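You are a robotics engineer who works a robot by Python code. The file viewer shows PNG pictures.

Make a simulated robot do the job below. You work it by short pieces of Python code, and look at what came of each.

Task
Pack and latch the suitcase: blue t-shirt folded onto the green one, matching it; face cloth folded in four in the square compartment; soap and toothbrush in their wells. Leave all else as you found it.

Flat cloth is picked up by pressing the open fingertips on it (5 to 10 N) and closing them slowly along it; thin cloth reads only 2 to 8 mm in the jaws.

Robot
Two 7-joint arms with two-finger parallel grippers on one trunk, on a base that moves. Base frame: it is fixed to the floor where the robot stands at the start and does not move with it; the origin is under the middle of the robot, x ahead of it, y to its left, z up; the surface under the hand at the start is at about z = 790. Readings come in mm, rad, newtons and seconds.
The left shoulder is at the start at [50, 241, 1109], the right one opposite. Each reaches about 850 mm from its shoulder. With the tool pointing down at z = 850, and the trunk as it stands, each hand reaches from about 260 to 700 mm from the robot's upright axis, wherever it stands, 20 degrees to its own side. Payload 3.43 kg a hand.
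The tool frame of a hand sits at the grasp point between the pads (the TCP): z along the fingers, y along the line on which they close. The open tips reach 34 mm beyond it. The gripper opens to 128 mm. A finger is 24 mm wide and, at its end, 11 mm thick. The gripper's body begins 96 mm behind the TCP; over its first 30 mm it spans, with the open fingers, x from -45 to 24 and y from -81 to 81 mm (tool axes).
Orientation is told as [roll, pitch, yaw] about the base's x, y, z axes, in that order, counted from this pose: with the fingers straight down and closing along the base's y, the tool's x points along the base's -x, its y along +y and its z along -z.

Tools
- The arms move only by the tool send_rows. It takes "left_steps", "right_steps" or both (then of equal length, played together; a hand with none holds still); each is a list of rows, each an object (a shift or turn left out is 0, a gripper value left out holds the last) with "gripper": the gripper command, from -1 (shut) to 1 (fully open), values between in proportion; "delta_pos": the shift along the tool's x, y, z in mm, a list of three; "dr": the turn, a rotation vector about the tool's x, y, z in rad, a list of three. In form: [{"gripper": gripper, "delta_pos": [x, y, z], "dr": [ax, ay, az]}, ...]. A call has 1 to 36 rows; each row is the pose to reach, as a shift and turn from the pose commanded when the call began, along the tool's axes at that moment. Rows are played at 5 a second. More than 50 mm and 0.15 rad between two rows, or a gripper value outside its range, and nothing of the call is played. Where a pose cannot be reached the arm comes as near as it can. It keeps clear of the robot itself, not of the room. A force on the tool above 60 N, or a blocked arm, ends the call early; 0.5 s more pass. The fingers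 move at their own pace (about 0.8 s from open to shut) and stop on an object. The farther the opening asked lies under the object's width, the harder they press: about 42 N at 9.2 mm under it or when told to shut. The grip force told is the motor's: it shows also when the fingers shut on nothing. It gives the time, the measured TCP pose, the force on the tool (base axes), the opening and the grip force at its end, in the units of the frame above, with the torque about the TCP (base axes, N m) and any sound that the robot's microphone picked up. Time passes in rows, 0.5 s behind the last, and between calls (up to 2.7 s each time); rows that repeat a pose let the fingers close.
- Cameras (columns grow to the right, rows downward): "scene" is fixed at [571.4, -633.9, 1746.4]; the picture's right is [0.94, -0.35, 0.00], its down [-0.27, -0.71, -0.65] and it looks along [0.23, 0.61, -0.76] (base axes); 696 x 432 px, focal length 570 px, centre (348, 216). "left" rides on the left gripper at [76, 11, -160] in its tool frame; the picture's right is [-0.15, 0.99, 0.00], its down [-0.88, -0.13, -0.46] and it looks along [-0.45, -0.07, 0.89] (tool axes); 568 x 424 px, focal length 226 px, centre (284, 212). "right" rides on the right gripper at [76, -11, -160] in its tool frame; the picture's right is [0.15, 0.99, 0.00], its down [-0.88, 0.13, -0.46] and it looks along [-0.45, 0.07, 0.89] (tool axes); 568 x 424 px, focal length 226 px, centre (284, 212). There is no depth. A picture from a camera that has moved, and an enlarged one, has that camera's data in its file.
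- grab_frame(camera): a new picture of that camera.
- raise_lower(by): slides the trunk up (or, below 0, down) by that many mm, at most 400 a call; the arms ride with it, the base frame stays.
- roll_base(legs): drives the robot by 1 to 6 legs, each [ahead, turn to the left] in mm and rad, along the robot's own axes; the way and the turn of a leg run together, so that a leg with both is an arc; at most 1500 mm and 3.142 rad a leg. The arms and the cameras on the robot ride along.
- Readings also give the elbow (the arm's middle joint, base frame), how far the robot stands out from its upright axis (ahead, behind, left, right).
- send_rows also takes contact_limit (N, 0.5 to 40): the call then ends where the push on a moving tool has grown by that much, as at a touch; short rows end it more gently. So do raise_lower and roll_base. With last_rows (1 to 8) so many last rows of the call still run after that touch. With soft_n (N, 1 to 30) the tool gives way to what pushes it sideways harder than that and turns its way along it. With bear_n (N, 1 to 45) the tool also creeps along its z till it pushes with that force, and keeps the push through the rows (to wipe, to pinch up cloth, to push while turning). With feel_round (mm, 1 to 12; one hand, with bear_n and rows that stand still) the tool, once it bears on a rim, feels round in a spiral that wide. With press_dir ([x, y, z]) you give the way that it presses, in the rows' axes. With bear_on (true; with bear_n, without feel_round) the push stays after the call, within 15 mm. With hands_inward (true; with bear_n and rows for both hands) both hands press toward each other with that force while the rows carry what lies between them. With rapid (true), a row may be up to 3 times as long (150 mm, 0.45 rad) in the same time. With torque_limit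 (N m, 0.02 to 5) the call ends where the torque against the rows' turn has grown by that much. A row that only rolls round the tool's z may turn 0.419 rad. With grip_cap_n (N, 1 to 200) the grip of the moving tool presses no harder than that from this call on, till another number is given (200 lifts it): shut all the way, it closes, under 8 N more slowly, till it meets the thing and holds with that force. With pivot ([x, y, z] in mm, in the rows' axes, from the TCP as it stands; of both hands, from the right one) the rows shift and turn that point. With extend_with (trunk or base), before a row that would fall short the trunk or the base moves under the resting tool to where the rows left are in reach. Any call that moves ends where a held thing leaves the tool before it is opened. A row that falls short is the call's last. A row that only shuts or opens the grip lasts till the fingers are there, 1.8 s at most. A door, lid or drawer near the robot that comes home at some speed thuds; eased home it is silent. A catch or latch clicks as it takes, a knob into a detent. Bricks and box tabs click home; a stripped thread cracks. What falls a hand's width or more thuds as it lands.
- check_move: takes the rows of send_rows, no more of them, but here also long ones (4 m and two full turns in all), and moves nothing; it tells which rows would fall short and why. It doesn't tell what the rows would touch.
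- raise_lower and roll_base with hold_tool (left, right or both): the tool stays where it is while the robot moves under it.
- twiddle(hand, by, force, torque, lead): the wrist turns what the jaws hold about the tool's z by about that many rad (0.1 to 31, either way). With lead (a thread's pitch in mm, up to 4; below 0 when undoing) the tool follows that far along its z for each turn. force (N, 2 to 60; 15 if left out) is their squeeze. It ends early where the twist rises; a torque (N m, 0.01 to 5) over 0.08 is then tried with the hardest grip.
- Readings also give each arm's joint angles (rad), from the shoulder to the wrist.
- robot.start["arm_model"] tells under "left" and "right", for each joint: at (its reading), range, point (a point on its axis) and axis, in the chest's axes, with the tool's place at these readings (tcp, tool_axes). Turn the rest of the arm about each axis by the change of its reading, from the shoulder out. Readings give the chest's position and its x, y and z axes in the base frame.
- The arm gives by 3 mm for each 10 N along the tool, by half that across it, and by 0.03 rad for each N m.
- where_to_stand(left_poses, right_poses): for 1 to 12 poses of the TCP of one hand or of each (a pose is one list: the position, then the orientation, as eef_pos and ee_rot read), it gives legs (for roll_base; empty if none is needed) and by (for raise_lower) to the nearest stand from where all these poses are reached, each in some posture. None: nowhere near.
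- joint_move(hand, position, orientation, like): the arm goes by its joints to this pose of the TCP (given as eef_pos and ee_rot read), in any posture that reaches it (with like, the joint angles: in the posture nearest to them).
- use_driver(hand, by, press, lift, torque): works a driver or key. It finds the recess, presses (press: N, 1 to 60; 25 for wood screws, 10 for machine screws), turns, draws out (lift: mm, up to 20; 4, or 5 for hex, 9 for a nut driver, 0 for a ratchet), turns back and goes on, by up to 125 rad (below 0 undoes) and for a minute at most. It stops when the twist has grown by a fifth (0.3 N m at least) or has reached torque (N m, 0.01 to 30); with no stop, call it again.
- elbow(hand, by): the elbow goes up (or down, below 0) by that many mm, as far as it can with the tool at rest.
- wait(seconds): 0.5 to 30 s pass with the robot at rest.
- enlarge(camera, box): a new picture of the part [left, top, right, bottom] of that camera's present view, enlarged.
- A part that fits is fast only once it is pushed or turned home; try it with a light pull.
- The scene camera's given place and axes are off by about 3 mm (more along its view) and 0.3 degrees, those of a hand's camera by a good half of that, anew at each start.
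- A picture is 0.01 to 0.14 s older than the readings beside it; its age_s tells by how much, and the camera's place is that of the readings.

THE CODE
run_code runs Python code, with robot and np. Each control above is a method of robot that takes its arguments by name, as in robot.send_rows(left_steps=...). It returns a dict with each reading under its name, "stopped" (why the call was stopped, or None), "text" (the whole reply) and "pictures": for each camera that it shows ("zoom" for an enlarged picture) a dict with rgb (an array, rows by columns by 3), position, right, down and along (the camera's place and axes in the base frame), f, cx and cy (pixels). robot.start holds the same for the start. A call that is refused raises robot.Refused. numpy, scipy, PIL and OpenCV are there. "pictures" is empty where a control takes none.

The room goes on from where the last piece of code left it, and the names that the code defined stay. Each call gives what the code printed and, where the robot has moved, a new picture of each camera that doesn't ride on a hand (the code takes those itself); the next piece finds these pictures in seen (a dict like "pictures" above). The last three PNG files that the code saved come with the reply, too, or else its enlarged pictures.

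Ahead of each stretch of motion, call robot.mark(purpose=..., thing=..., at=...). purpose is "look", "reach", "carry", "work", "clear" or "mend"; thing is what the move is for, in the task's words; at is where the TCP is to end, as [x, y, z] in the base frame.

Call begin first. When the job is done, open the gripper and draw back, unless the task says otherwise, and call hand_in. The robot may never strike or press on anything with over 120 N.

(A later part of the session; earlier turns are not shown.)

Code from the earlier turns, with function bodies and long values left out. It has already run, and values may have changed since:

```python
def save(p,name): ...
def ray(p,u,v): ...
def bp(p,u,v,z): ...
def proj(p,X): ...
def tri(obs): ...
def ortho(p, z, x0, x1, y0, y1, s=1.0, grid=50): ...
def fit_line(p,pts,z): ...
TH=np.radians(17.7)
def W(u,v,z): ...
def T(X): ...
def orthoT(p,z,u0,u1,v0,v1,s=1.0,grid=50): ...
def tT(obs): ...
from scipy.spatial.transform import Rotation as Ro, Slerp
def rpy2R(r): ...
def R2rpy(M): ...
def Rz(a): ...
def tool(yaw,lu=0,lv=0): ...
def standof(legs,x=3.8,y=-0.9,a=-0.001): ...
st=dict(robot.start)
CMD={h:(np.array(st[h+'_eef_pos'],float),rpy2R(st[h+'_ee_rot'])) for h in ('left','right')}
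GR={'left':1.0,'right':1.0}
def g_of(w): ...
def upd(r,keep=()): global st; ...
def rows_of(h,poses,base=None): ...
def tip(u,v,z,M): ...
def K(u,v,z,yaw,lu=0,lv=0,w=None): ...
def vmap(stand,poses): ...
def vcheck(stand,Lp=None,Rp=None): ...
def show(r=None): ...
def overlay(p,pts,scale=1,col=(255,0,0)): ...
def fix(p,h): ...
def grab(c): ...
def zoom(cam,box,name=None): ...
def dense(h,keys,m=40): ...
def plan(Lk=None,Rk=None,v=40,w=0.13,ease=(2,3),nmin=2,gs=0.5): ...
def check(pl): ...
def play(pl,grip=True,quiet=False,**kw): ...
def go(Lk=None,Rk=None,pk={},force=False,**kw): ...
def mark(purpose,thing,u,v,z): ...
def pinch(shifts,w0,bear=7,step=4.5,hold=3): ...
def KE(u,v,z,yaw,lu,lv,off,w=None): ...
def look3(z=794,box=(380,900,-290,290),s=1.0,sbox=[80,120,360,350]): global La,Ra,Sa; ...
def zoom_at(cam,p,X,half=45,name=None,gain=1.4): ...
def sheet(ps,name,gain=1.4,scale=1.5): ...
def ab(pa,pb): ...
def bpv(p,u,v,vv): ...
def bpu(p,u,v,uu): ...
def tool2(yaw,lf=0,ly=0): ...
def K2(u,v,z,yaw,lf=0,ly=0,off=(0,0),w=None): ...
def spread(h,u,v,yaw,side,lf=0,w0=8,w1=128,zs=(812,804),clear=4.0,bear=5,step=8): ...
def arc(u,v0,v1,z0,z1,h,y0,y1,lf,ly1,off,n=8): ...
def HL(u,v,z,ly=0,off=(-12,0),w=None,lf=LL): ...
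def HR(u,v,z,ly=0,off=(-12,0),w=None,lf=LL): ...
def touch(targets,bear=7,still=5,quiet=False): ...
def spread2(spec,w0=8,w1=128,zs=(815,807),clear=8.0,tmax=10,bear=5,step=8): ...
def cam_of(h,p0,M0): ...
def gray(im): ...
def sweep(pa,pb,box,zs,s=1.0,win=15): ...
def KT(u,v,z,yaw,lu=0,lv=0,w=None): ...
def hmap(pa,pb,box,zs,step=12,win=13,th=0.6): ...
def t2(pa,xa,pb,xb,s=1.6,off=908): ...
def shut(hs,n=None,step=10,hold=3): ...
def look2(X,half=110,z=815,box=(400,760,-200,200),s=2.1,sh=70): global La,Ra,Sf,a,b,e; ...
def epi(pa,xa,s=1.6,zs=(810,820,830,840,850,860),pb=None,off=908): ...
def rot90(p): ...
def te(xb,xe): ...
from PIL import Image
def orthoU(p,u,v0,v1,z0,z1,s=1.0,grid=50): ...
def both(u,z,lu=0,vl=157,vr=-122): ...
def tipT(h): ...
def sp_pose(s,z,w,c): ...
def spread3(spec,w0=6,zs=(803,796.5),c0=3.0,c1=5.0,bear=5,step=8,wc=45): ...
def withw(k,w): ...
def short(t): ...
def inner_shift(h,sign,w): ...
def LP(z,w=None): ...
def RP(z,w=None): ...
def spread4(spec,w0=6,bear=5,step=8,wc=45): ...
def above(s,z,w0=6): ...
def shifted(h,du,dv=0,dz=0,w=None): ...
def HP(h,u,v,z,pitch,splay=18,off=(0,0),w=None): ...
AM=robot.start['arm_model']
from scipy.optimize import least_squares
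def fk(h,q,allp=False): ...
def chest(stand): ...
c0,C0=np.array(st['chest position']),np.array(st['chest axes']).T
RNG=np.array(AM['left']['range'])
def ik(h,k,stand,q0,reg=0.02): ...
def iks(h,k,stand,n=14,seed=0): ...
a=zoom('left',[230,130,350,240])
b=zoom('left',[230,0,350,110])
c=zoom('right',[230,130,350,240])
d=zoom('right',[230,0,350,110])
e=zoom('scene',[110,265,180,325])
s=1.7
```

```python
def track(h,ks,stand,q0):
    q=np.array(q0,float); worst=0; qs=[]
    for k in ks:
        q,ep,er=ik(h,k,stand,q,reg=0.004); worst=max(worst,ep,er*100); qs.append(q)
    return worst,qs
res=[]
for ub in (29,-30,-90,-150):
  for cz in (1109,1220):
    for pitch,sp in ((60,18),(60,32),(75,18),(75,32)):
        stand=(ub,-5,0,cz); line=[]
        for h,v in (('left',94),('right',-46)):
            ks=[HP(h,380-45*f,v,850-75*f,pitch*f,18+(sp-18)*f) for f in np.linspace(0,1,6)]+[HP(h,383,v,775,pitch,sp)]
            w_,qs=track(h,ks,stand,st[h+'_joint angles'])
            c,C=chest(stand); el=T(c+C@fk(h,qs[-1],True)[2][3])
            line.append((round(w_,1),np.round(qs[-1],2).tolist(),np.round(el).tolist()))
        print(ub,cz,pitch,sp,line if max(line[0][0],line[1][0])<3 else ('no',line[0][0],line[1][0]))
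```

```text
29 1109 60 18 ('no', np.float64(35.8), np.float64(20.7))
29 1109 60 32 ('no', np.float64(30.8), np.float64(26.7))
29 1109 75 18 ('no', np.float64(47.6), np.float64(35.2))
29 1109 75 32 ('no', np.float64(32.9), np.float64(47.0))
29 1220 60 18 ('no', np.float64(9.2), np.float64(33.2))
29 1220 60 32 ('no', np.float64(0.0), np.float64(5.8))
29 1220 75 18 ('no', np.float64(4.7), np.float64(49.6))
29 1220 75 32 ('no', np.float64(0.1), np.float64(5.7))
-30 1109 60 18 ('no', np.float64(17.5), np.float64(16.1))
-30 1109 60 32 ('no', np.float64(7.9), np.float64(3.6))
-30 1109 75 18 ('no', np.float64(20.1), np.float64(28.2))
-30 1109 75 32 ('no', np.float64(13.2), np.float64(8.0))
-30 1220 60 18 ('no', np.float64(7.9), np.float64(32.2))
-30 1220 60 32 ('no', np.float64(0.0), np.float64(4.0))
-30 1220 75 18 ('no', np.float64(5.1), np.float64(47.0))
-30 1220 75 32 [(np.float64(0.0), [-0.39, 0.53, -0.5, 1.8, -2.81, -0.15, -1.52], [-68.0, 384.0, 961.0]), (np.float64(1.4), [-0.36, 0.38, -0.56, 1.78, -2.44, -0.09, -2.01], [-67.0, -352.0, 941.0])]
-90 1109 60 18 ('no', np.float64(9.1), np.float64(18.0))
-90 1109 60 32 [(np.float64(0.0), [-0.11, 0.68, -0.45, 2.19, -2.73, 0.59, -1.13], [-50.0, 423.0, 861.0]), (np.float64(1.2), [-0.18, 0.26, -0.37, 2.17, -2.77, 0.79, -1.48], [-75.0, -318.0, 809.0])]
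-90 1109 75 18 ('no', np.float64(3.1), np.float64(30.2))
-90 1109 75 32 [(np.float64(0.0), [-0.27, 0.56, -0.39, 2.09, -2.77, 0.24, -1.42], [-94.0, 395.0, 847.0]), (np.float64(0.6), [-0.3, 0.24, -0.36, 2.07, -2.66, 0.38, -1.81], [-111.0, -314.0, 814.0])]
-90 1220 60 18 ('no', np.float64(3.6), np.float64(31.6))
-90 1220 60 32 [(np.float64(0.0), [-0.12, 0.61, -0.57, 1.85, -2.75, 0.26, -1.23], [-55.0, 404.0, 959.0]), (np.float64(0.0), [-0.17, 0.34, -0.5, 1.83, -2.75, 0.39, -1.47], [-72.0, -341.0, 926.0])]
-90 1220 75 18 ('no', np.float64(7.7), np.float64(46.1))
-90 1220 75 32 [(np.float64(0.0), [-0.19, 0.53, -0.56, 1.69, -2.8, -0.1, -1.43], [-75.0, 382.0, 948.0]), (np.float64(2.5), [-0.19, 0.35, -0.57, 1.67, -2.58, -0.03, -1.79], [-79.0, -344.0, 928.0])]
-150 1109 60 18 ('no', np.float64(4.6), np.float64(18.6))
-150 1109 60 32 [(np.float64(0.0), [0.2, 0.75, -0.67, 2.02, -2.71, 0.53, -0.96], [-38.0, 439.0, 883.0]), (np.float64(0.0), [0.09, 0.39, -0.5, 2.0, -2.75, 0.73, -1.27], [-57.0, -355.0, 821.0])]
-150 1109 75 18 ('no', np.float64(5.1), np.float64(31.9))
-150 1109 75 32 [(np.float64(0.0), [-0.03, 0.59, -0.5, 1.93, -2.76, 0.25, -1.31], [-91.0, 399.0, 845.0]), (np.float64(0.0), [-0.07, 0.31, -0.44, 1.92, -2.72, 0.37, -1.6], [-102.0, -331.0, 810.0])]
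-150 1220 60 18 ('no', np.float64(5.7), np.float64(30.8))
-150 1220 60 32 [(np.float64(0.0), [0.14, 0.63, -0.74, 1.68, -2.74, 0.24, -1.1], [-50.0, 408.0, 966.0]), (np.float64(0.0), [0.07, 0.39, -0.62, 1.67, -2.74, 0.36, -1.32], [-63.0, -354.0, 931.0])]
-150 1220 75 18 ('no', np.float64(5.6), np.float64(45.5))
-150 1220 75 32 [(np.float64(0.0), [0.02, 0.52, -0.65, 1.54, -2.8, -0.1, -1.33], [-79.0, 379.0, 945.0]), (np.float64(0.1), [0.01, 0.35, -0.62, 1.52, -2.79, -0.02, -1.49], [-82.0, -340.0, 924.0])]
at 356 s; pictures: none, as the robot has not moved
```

```python
mark('mend','blue t-shirt',453,22,802)
go([shifted('left',72)],[shifted('right',72)],pk=dict(v=9,ease=(1,1)),bear_n=6)
La,Ra=grab('left'),grab('right')
Sf=zoom('scene',[100,170,260,310],'z2.png')
Image.fromarray(np.hstack([orthoT(p,798,370,650,-100,150,3,25) for p in (La,Ra)])).save('o2.png')
Image.fromarray(np.hstack([La['rgb'],Ra['rgb']])).resize((1704,636),Image.LANCZOS).save('o3.png')
```

```text
10 rows; every row is in reach
t 358.1 stopped None base [28.9 -4.8] -0.2 chest z 1108.4
  left tip [449.9  85.  801.1] z [-0.04, -0.31, -0.95] y [-1.0, 0.02, 0.04] w 92.0 gf 0.1 F [-1.8  1.4  8.4] elb [ 315.1  431.6 1070. ] q [1.41, 0.74, -1.53, 1.86, -1.52, 1.27, -0.49]
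  right tip [451.2 -43.2 800.9] z [-0.05, 0.31, -0.95] y [1.0, 0.02, -0.05] w 91.7 gf 0.1 F [-1.7 -0.9  6.4] elb [ 345.1 -398.8 1107. ] q [1.58, 0.58, -1.74, 1.8, -1.43, 1.13, -0.41]
at 358 s; pictures: scene, z2.png, o2.png, o3.png
```

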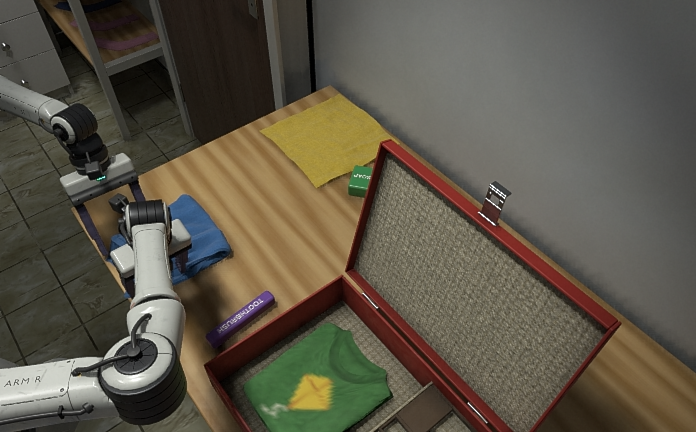

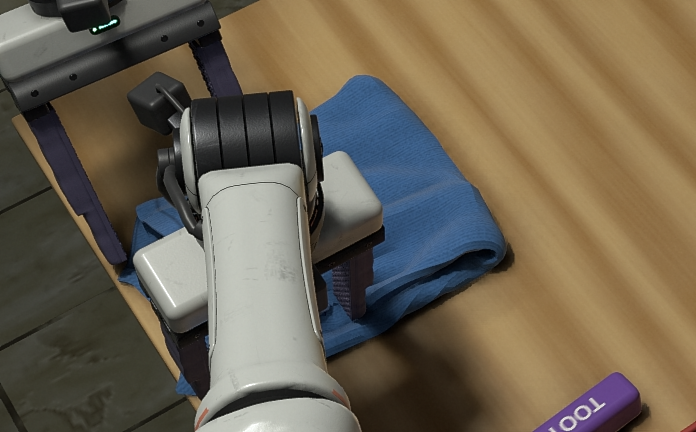

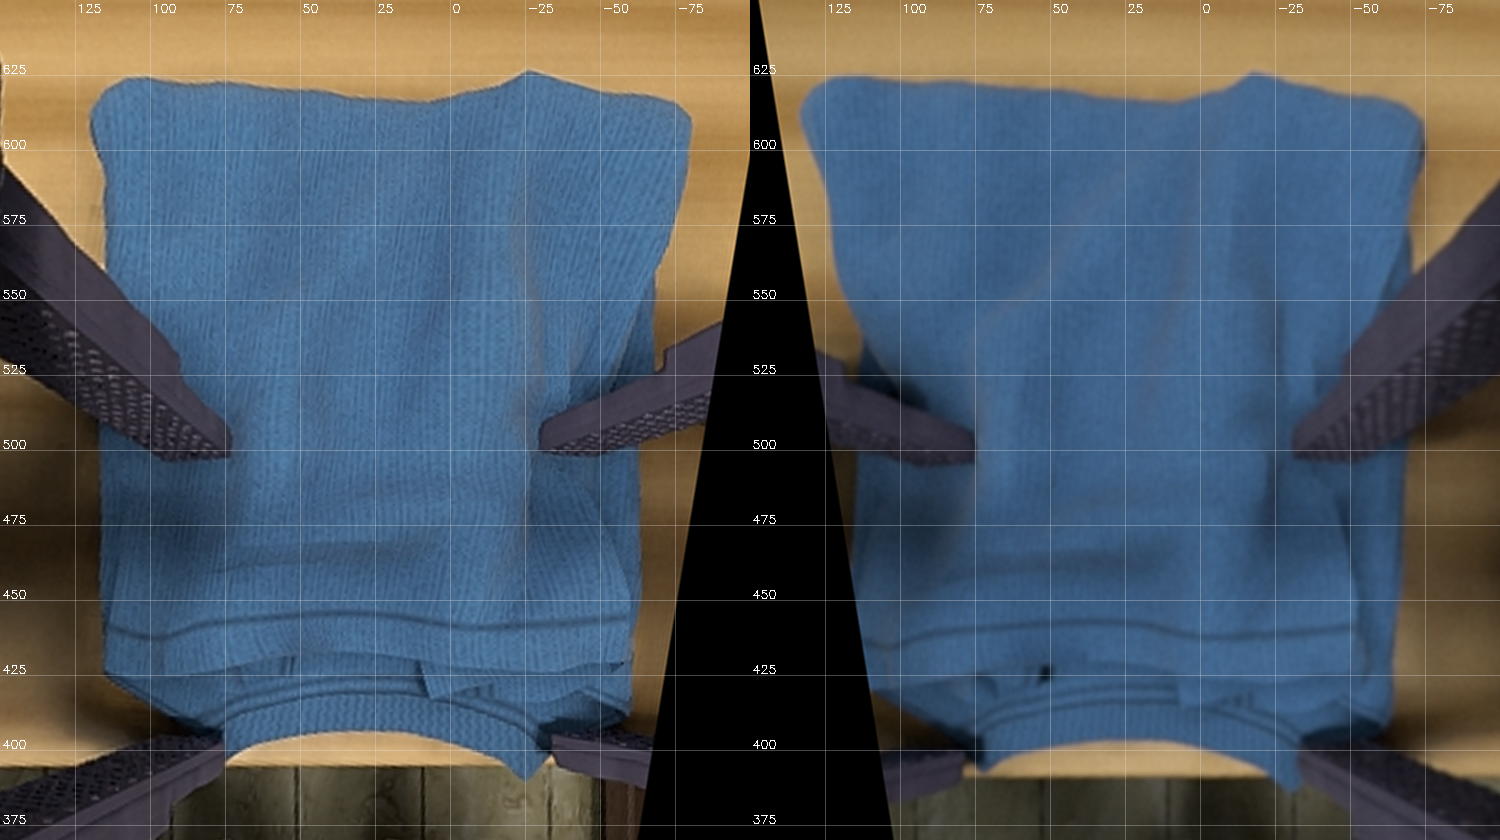

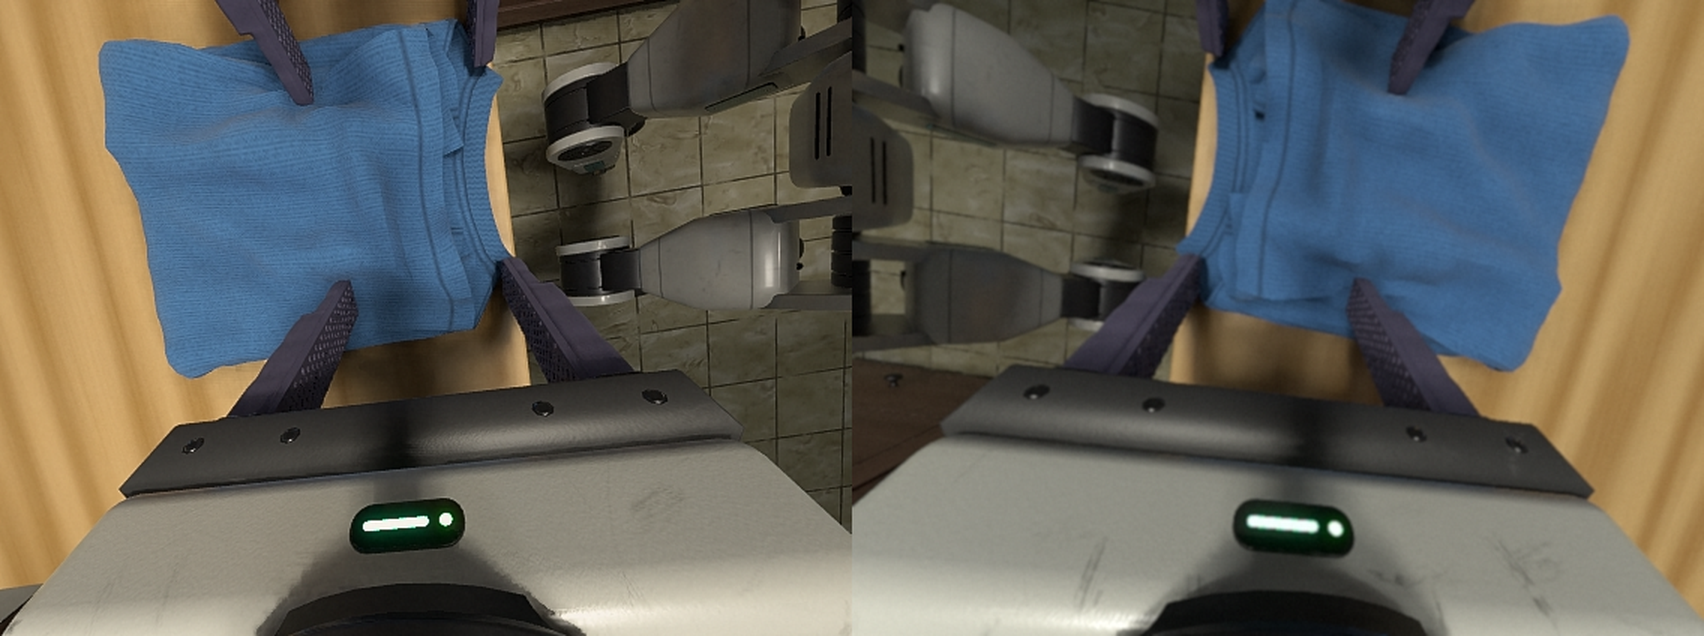

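```python
def tl_(w): return min(11,np.degrees(np.arcsin(5.6/(w+11))))
def PL(u,z,w): return HL(u,105,z,tl_(w),off=(-12,-w/2),w=w)
def PR(u,z,w): return HR(u,-57,z,tl_(w),off=(-12,w/2),w=w)
mark('mend','blue t-shirt',426,22,795)
go([shifted('left',-2,6,24,w=85),PL(456,830,60),PL(455,818,56)],[shifted('right',-2,-6,24,w=85),PR(453,830,60),PR(452,818,56)],pk=dict(v=20,gs=0.15))
touch({'left':[PL(455,z,56) for z in (807,798,795.5)],'right':[PR(452,z,56) for z in (807,798,795.5)]},bear=8,still=4)
a=zoom('left',[170,110,410,280]); b=zoom('right',[170,110,410,280]); sheet([a,b],'z1.png',1.5,1.6)
for h,sg in (('left',-1),('right',1)):
    p,M=CMD[h]; w=st[h+'_gripper_width']; print(h,'inner',T(p+M@[-12,sg*w/2,34]),'outer',T(p+M@[-12,-sg*w/2,34]),T(p+M@[-12,-sg*(w/2+11),34]))
```

```text
8 rows; every row is in reach
t 360.2 stopped None base [29.  -4.8] -0.2 chest z 1108.4
  left tip [427.7  93.7 816.5] z [0.07, -0.3, -0.95] y [-1.0, -0.03, -0.06] w 57.0 gf 0.1 F [-0.4  1.1 -0.6] elb [ 296.2  454.5 1078. ] q [1.43, 0.84, -1.53, 2.09, -1.65, 1.25, -0.31]
  right tip [425.6 -44.5 817. ] z [0.08, 0.3, -0.95] y [1.0, -0.03, 0.08] w 57.0 gf 0.1 F [ 0.4 -0.6  1.8] elb [ 334.5 -415.4 1121. ] q [1.63, 0.64, -1.76, 2.05, -1.63, 1.09, -0.14]
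not yet pressing [('left', [0.8, 1.3, 8.3]), ('right', [0.1, -1.4, 2.2])]
t 363.1 stopped None base [28.9 -4.8] -0.2 chest z 1108.5
  left tip [428.9  92.4 795.8] z [0.08, -0.31, -0.95] y [-1.0, -0.02, -0.08] w 57.0 gf 0.4 F [1.2 1.9 8.3] elb [ 295.9  453.5 1067. ] q [1.38, 0.84, -1.55, 2.09, -1.72, 1.21, -0.31]
  right tip [424.6 -45.6 796. ] z [0.08, 0.3, -0.95] y [1.0, -0.03, 0.07] w 57.0 gf 0.0 F [-0.9 -3.3  7.5] elb [ 335.8 -414.7 1110. ] q [1.59, 0.64, -1.78, 2.04, -1.68, 1.06, -0.14]
  > left_mean force: [0.71, 1.95, 7.92]
  > right_mean force: [0.19, -3.08, 6.35]
left inner [457.4 104.5 794.3] outer [400.5 103.1 790. ] [389.6 102.8 789.2]
right inner [453.  -57.7 794.4] outer [396.2 -56.3 790.3] [385.2 -56.  789.5]
at 364 s; pictures: scene, z1.png
```

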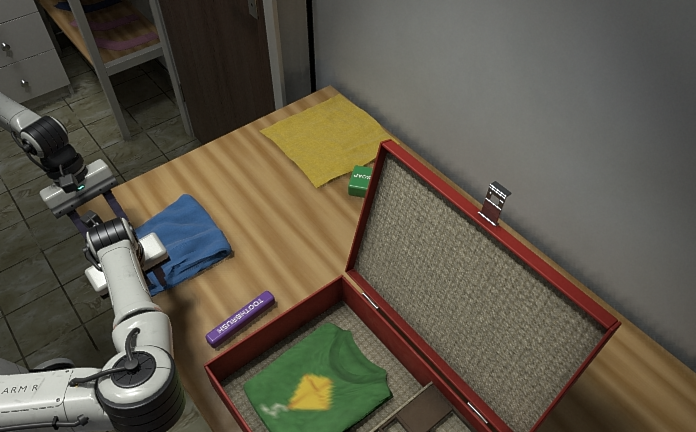

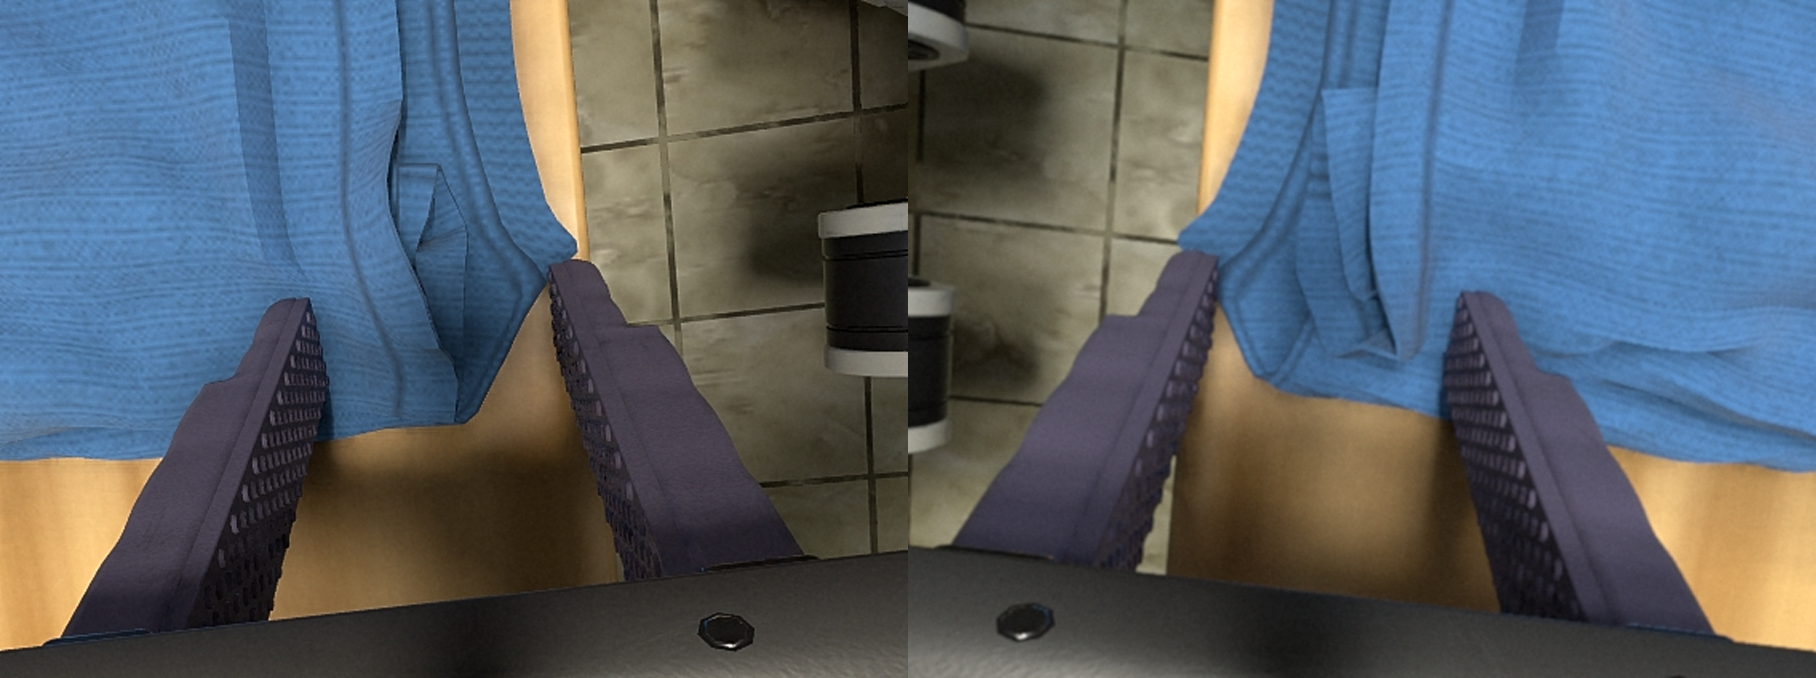

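```python
def tl_(w): return min(10,np.degrees(np.arcsin(5.2/(w+11))))
ws=list(np.arange(52,-0.1,-4))+[0]*4; args={}
for h,sg,Hf in (('left',-1,HL),('right',1,HR)):
    p,M=CMD[h]; pu,pv,pz=T(p+M@[-12,sg*57/2,34]); ps=[]
    for i,w in enumerate(ws):
        wl=max(ws[i-1] if i else 56,12); k_=Hf(pu,pv,pz,tl_(wl),off=(-12,sg*wl/2)); ps.append((k_[0],k_[1],g_of(w) if w else -1))
    args[h+'_steps']=rows_of(h,ps); GR[h]=-1.0
r=robot.send_rows(bear_n=8,**args); upd(r); show()
a=zoom('left',[150,60,430,280]); b=zoom('right',[150,60,430,280]); sheet([a,b],'z1.png',1.5,1.6)
```

```text
t 375.7 stopped None base [28.9 -4.8] -0.2 chest z 1108.4
  left tip [449.5  92.6 797.7] z [0.17, -0.31, -0.94] y [-0.99, -0.05, -0.16] w 7.3 gf 16.5 F [-1.6  0.7  8.5] elb [ 293.3  455.4 1066. ] q [1.38, 0.84, -1.55, 2.1, -1.82, 1.17, -0.27]
  right tip [447.  -43.4 796.7] z [0.18, 0.31, -0.93] y [0.98, -0.05, 0.17] w 7.7 gf 13.4 F [-2.4 -0.9  7.7] elb [ 335.8 -414.7 1108. ] q [1.59, 0.64, -1.79, 2.06, -1.82, 1.04, -0.06]
  > left_mean force: [-1.84, -0.08, 8.42]
  > right_mean force: [-2.08, -1.57, 7.45]
at 376 s; pictures: scene, z1.png
```

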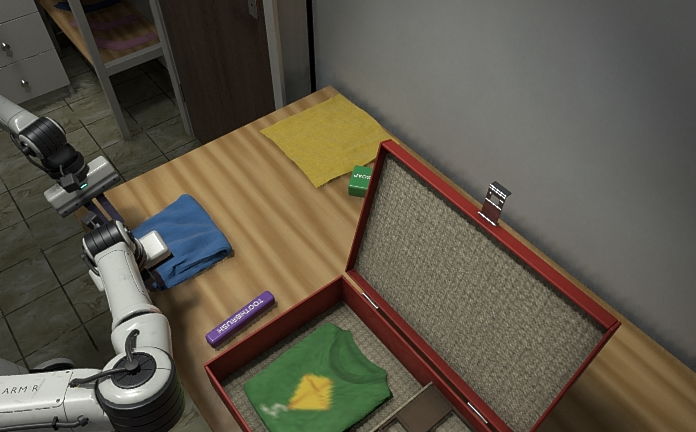

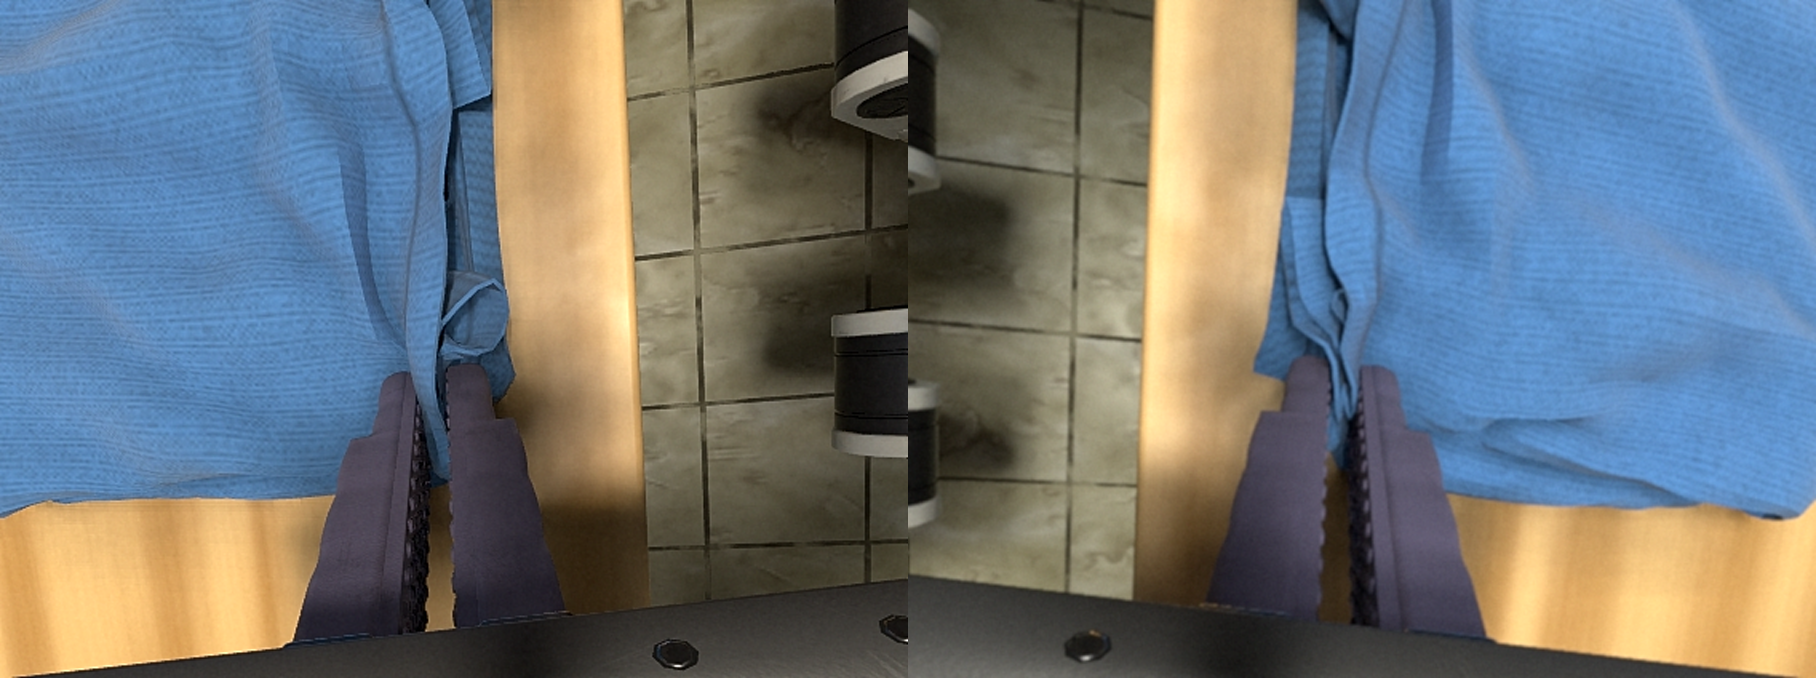

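```python
mark('carry','blue t-shirt',520,22,1075)
def HH(u,z,ly,vc=24,hw=80.5): return HL(u+1,vc+hw,z,ly),HR(u-1,vc-hw,z,ly)
ks=[HH(449,825,8),HH(468,880,4)]
go([k[0] for k in ks],[k[1] for k in ks],pk=dict(v=20))
La,Ra=grab('left'),grab('right')
Sf=zoom('scene',[90,160,260,310],'z2.png')
Image.fromarray(np.hstack([La['rgb'],Ra['rgb']])).resize((1704,636),Image.LANCZOS).save('o3.png')
```

```text
8 rows; every row is in reach
t 377.8 stopped None base [28.9 -4.8] -0.2 chest z 1108.4
  left tip [469.9  94.  880.4] z [0.07, -0.3, -0.95] y [-1.0, -0.02, -0.06] w 6.3 gf 11.8 F [ 0.8  0.6 -2. ] elb [ 312.5  439.8 1101. ] q [1.52, 0.78, -1.42, 1.93, -1.5, 1.38, -0.4]
  right tip [468.5 -45.2 879.7] z [0.06, 0.3, -0.95] y [1.0, -0.02, 0.06] w 7.3 gf 11.8 F [0.4 0.5 0. ] elb [ 339.8 -405.5 1142. ] q [1.7, 0.61, -1.64, 1.87, -1.43, 1.23, -0.31]
at 379 s; pictures: scene, z2.png, o3.png
```

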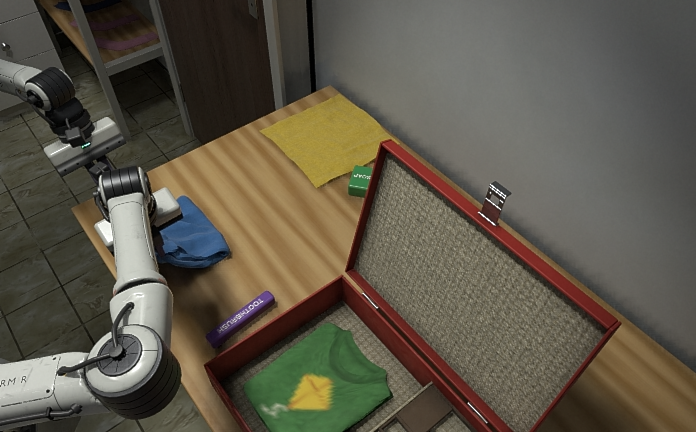

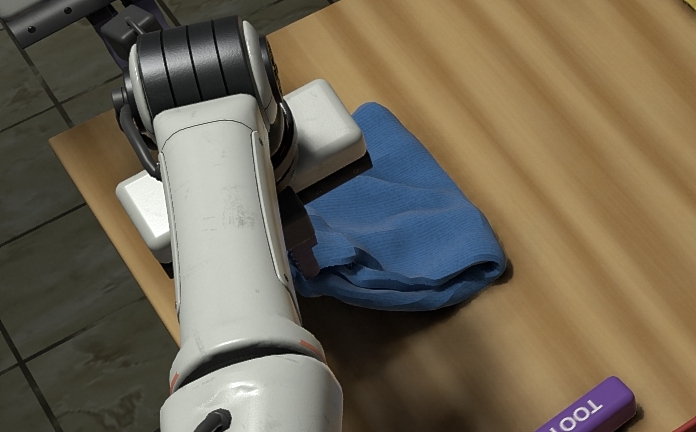

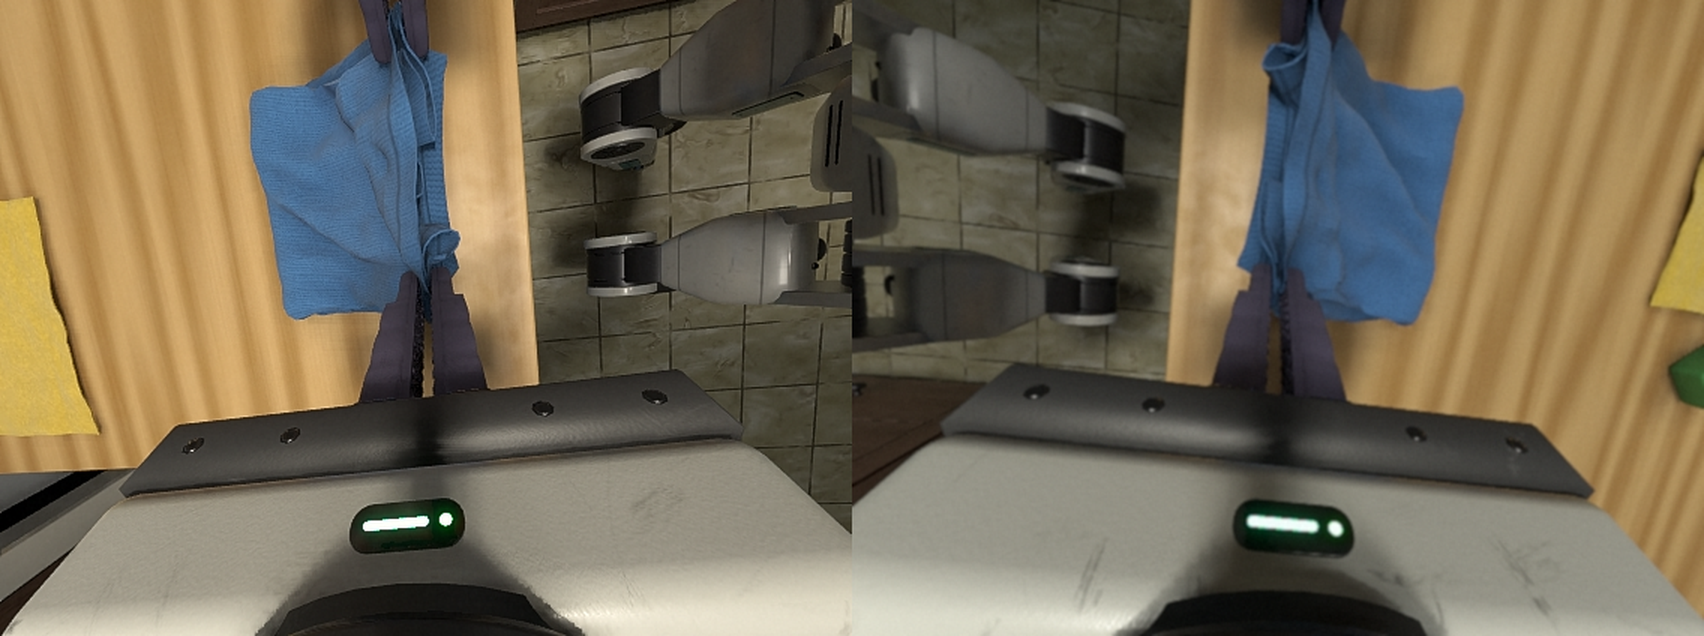

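```python
def unmap(stand,poses):
    """world poses that the present base-relative poses become at that stand"""
    x,y,a=st['robot x, y, heading']; b=W(stand[0],stand[1],0); Q=Rz(TH+np.radians(stand[2])-a)
    return [(b+Q@(p[0]-np.array([x,y,0])),Q@p[1])+tuple(p[2:]) for p in poses]
hang=HH(490,1080,0)
VC=-419
lay=[HH(470,1075,0,VC),HH(472,990,0,VC),HH(540,955,-3,VC),HH(600,895,-8,VC),HH(635,828,-12,VC),HH(660,815,-8,VC),HH(480,815,0,VC)]
for stand in [(175,-73,-25),(185,-85,-27),(185,-110,-30),(175,-130,-25),(180,-160,-20)]:
    Lp=[unmap(stand,[hang[0]])[0]]+[k[0] for k in lay]; Rp=[unmap(stand,[hang[1]])[0]]+[k[1] for k in lay]
    print(stand,T(Lp[0][0]),T(Rp[0][0]),short(vcheck(stand,Lp,Rp)))
```

```text
(175, -73, -25) [ 640.  -168.2 1116. ] [ 571.5 -311.9 1116. ] right hand would fall short: row 6, 7 (row 6: the arm is stretched; short by 27.0 mm and 0.017 rad; another posture of the arm reaches the last pose; with extend_with the robot looks for a place from which the rows are in reach)
(185, -85, -27) [ 646.4 -196.4 1116. ] [ 572.9 -337.6 1116. ] right hand would fall short: row 6, 7 (row 6: the arm is stretched; short by 19.0 mm and 0.017 rad; another posture of the arm reaches the last pose; with extend_with the robot looks for a place from which the rows are in reach)
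(185, -110, -30) [ 639.9 -245.4 1116. ] [ 559.1 -382.6 1116. ] right hand would fall short: row 6, 7 (row 6: the arm is stretched; short by 23.0 mm and 0.017 rad; another posture of the arm reaches the last pose; with extend_with the robot looks for a place from which the rows are in reach)
(175, -130, -25) [ 640.  -225.2 1116. ] [ 571.5 -368.9 1116. ] right hand would fall short: row 7 (row 7: the arm is stretched; short by 10.0 mm and 0.017 rad; another posture of the arm reaches the last pose; with extend_with the robot looks for a place from which the rows are in reach)
(180, -160, -20) [ 651.5 -214.3 1116. ] [ 595.8 -363.4 1116. ] OK
at 381 s; pictures: scene
```

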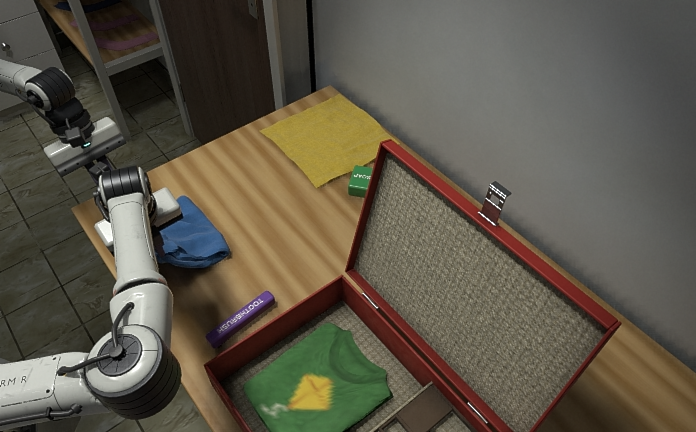

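```python
for stand in [(190,-115,-17),(190,-115,-12),(195,-125,-14),(185,-130,-18),(195,-140,-10)]:
    Lp=[unmap(stand,[hang[0]])[0]]+[k[0] for k in lay]; Rp=[unmap(stand,[hang[1]])[0]]+[k[1] for k in lay]
    print(stand,short(vcheck(stand,Lp,Rp)))
def simlegs(legs):
    x,y,a=st['robot x, y, heading']; u,v,_=T([x,y,0]); a-=TH
    for d,t in legs:
        for i in range(50): a+=t/100; u+=d/50*np.cos(a); v+=d/50*np.sin(a); a+=t/100
    return round(u),round(v),round(np.degrees(a),1)
for legs in ([[0,-0.63],[205,0],[0,0.37]],[[20,-0.7],[150,0],[40,0.44]]): print(legs,simlegs(legs))
```

```text
(190, -115, -17) OK
(190, -115, -12) OK
(195, -125, -14) OK
(185, -130, -18) OK
(195, -140, -10) OK
[[0, -0.63], [205, 0], [0, 0.37]] (194, -126, np.float64(-15.1))
[[20, -0.7], [150, 0], [40, 0.44]] (197, -127, np.float64(-15.1))
at 381 s; pictures: scene
```

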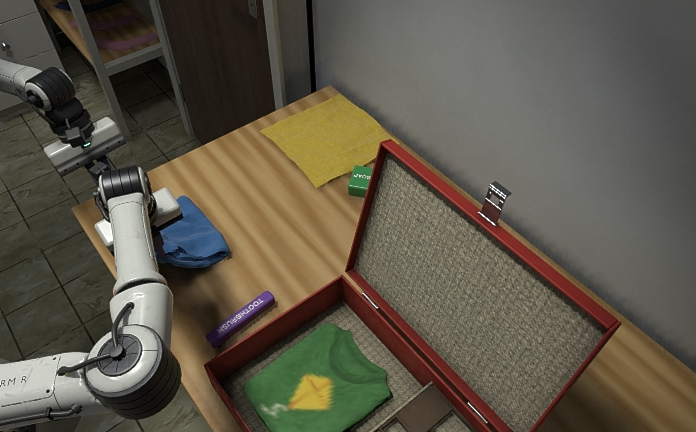

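```python
mark('carry','blue t-shirt',475,-419,1075)
ks=[HH(492,950,2),HH(480,1020,0),HH(440,1085,0)]
go([k[0] for k in ks],[k[1] for k in ks],pk=dict(v=24))
legs=[[10,-0.72],[130,0],[58,0.49]]; print(simlegs(legs))
r=robot.roll_base(legs=legs); upd(r); show()
La,Ra=grab('left'),grab('right')
Sf=zoom('scene',[120,60,480,400],'z2.png')
Image.fromarray(np.hstack([La['rgb'],Ra['rgb']])).resize((1704,636),Image.LANCZOS).save('o3.png')
```

```text
12 rows; every row is in reach
t 384.0 stopped None base [29.  -4.8] -0.2 chest z 1107.5
  left tip [ 443.3   92.8 1085. ] z [-0.01, -0.3, -0.95] y [-1.0, -0.01, 0.01] w 6.3 gf 11.4 F [ 0.2  1.3 -2.1] elb [ 321.8  406.4 1196. ] q [1.89, 0.64, -1.23, 1.66, -1.1, 1.78, -0.36]
  right tip [ 438.7  -44.4 1088.2] z [-0.0, 0.31, -0.95] y [1.0, -0.0, -0.0] w 7.3 gf 11.9 F [ 0.1 -1.1  0.7] elb [ 324.3 -381.7 1234. ] q [2.03, 0.52, -1.41, 1.62, -1.02, 1.63, -0.34]
(187, -121, np.float64(-13.4))
t 388.9 stopped None base [ 186.5 -121.2] -14.1 chest z 1107.5
  left tip [ 611.6 -126.3 1084.8] z [-0.07, -0.29, -0.95] y [-0.97, 0.23, 0.0] w 4.9 gf 41.5 F [ 0.8  1.3 -0.7] elb [ 568.2  208.1 1196. ] q [1.89, 0.64, -1.23, 1.66, -1.1, 1.77, -0.36]
  right tip [ 574.1 -259.2 1087.8] z [0.07, 0.3, -0.95] y [0.97, -0.24, -0.0] w 7.0 gf 10.5 F [ 0.3 -0.4  0.5] elb [ 382.9 -559.9 1234. ] q [2.03, 0.52, -1.41, 1.62, -1.02, 1.63, -0.34]
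at 390 s; pictures: scene, z2.png, o3.png
```

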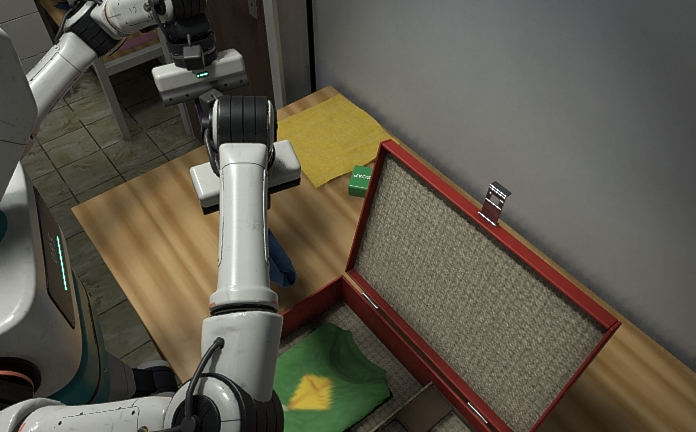

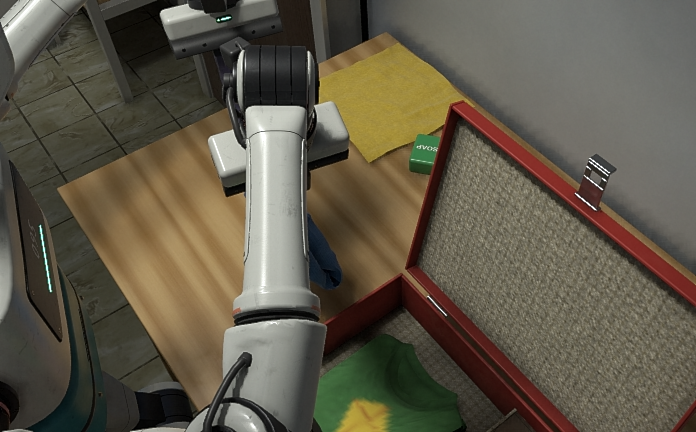

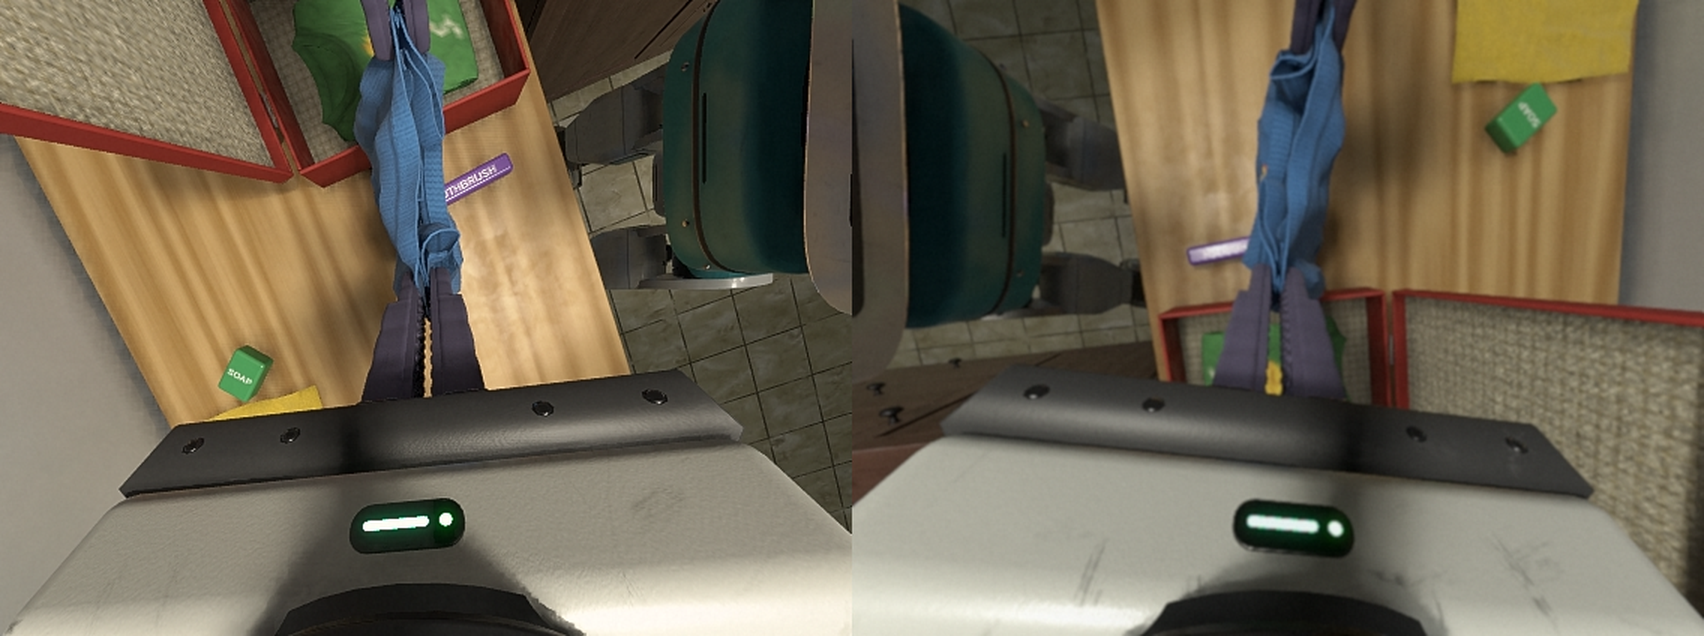

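```python
ks=[HH(515,1082,0,-335),HH(477,1062,0,-414),HH(472,1012,0,VC)]
go([k[0] for k in ks],[k[1] for k in ks],pk=dict(v=26,ease=(2,4)))
La,Ra=grab('left'),grab('right')
Sf=zoom('scene',[150,230,450,432],'z2.png')
a=zoom('left',[170,0,410,260]); b=zoom('right',[170,0,410,260]); sheet([a,b],'z1.png',1.4,1.6)
Image.fromarray(np.hstack([La['rgb'],Ra['rgb']])).resize((1704,636),Image.LANCZOS).save('o3.png')
```

```text
16 rows; every row is in reach
t 393.9 stopped stopped in row 14 (right hand): the arm was blocked; the commanded pose is now the measured one base [ 186.6 -121.2] -14.1 chest z 1107.7
  left tip [ 480.1 -340.2 1065.9] z [0.0, -0.31, -0.95] y [-1.0, -0.0, 0.0] w 4.9 gf 42.2 F [ 0.2  0.4 -0.8] elb [ 556.    25.2 1250. ] q [2.03, 0.03, -1.34, 1.58, -1.2, 1.48, 0.32]
  right tip [ 478.6 -477.9 1066.6] z [-0.01, 0.3, -0.95] y [1.0, 0.0, -0.0] w 6.6 gf 10.2 F [ 1.1 -1.5  2.1] elb [ 246.  -663.2 1166. ] q [1.93, 1.12, -1.31, 1.75, -0.98, 1.95, -0.95]
at 396 s; pictures: scene, z2.png, z1.png, o3.png
```

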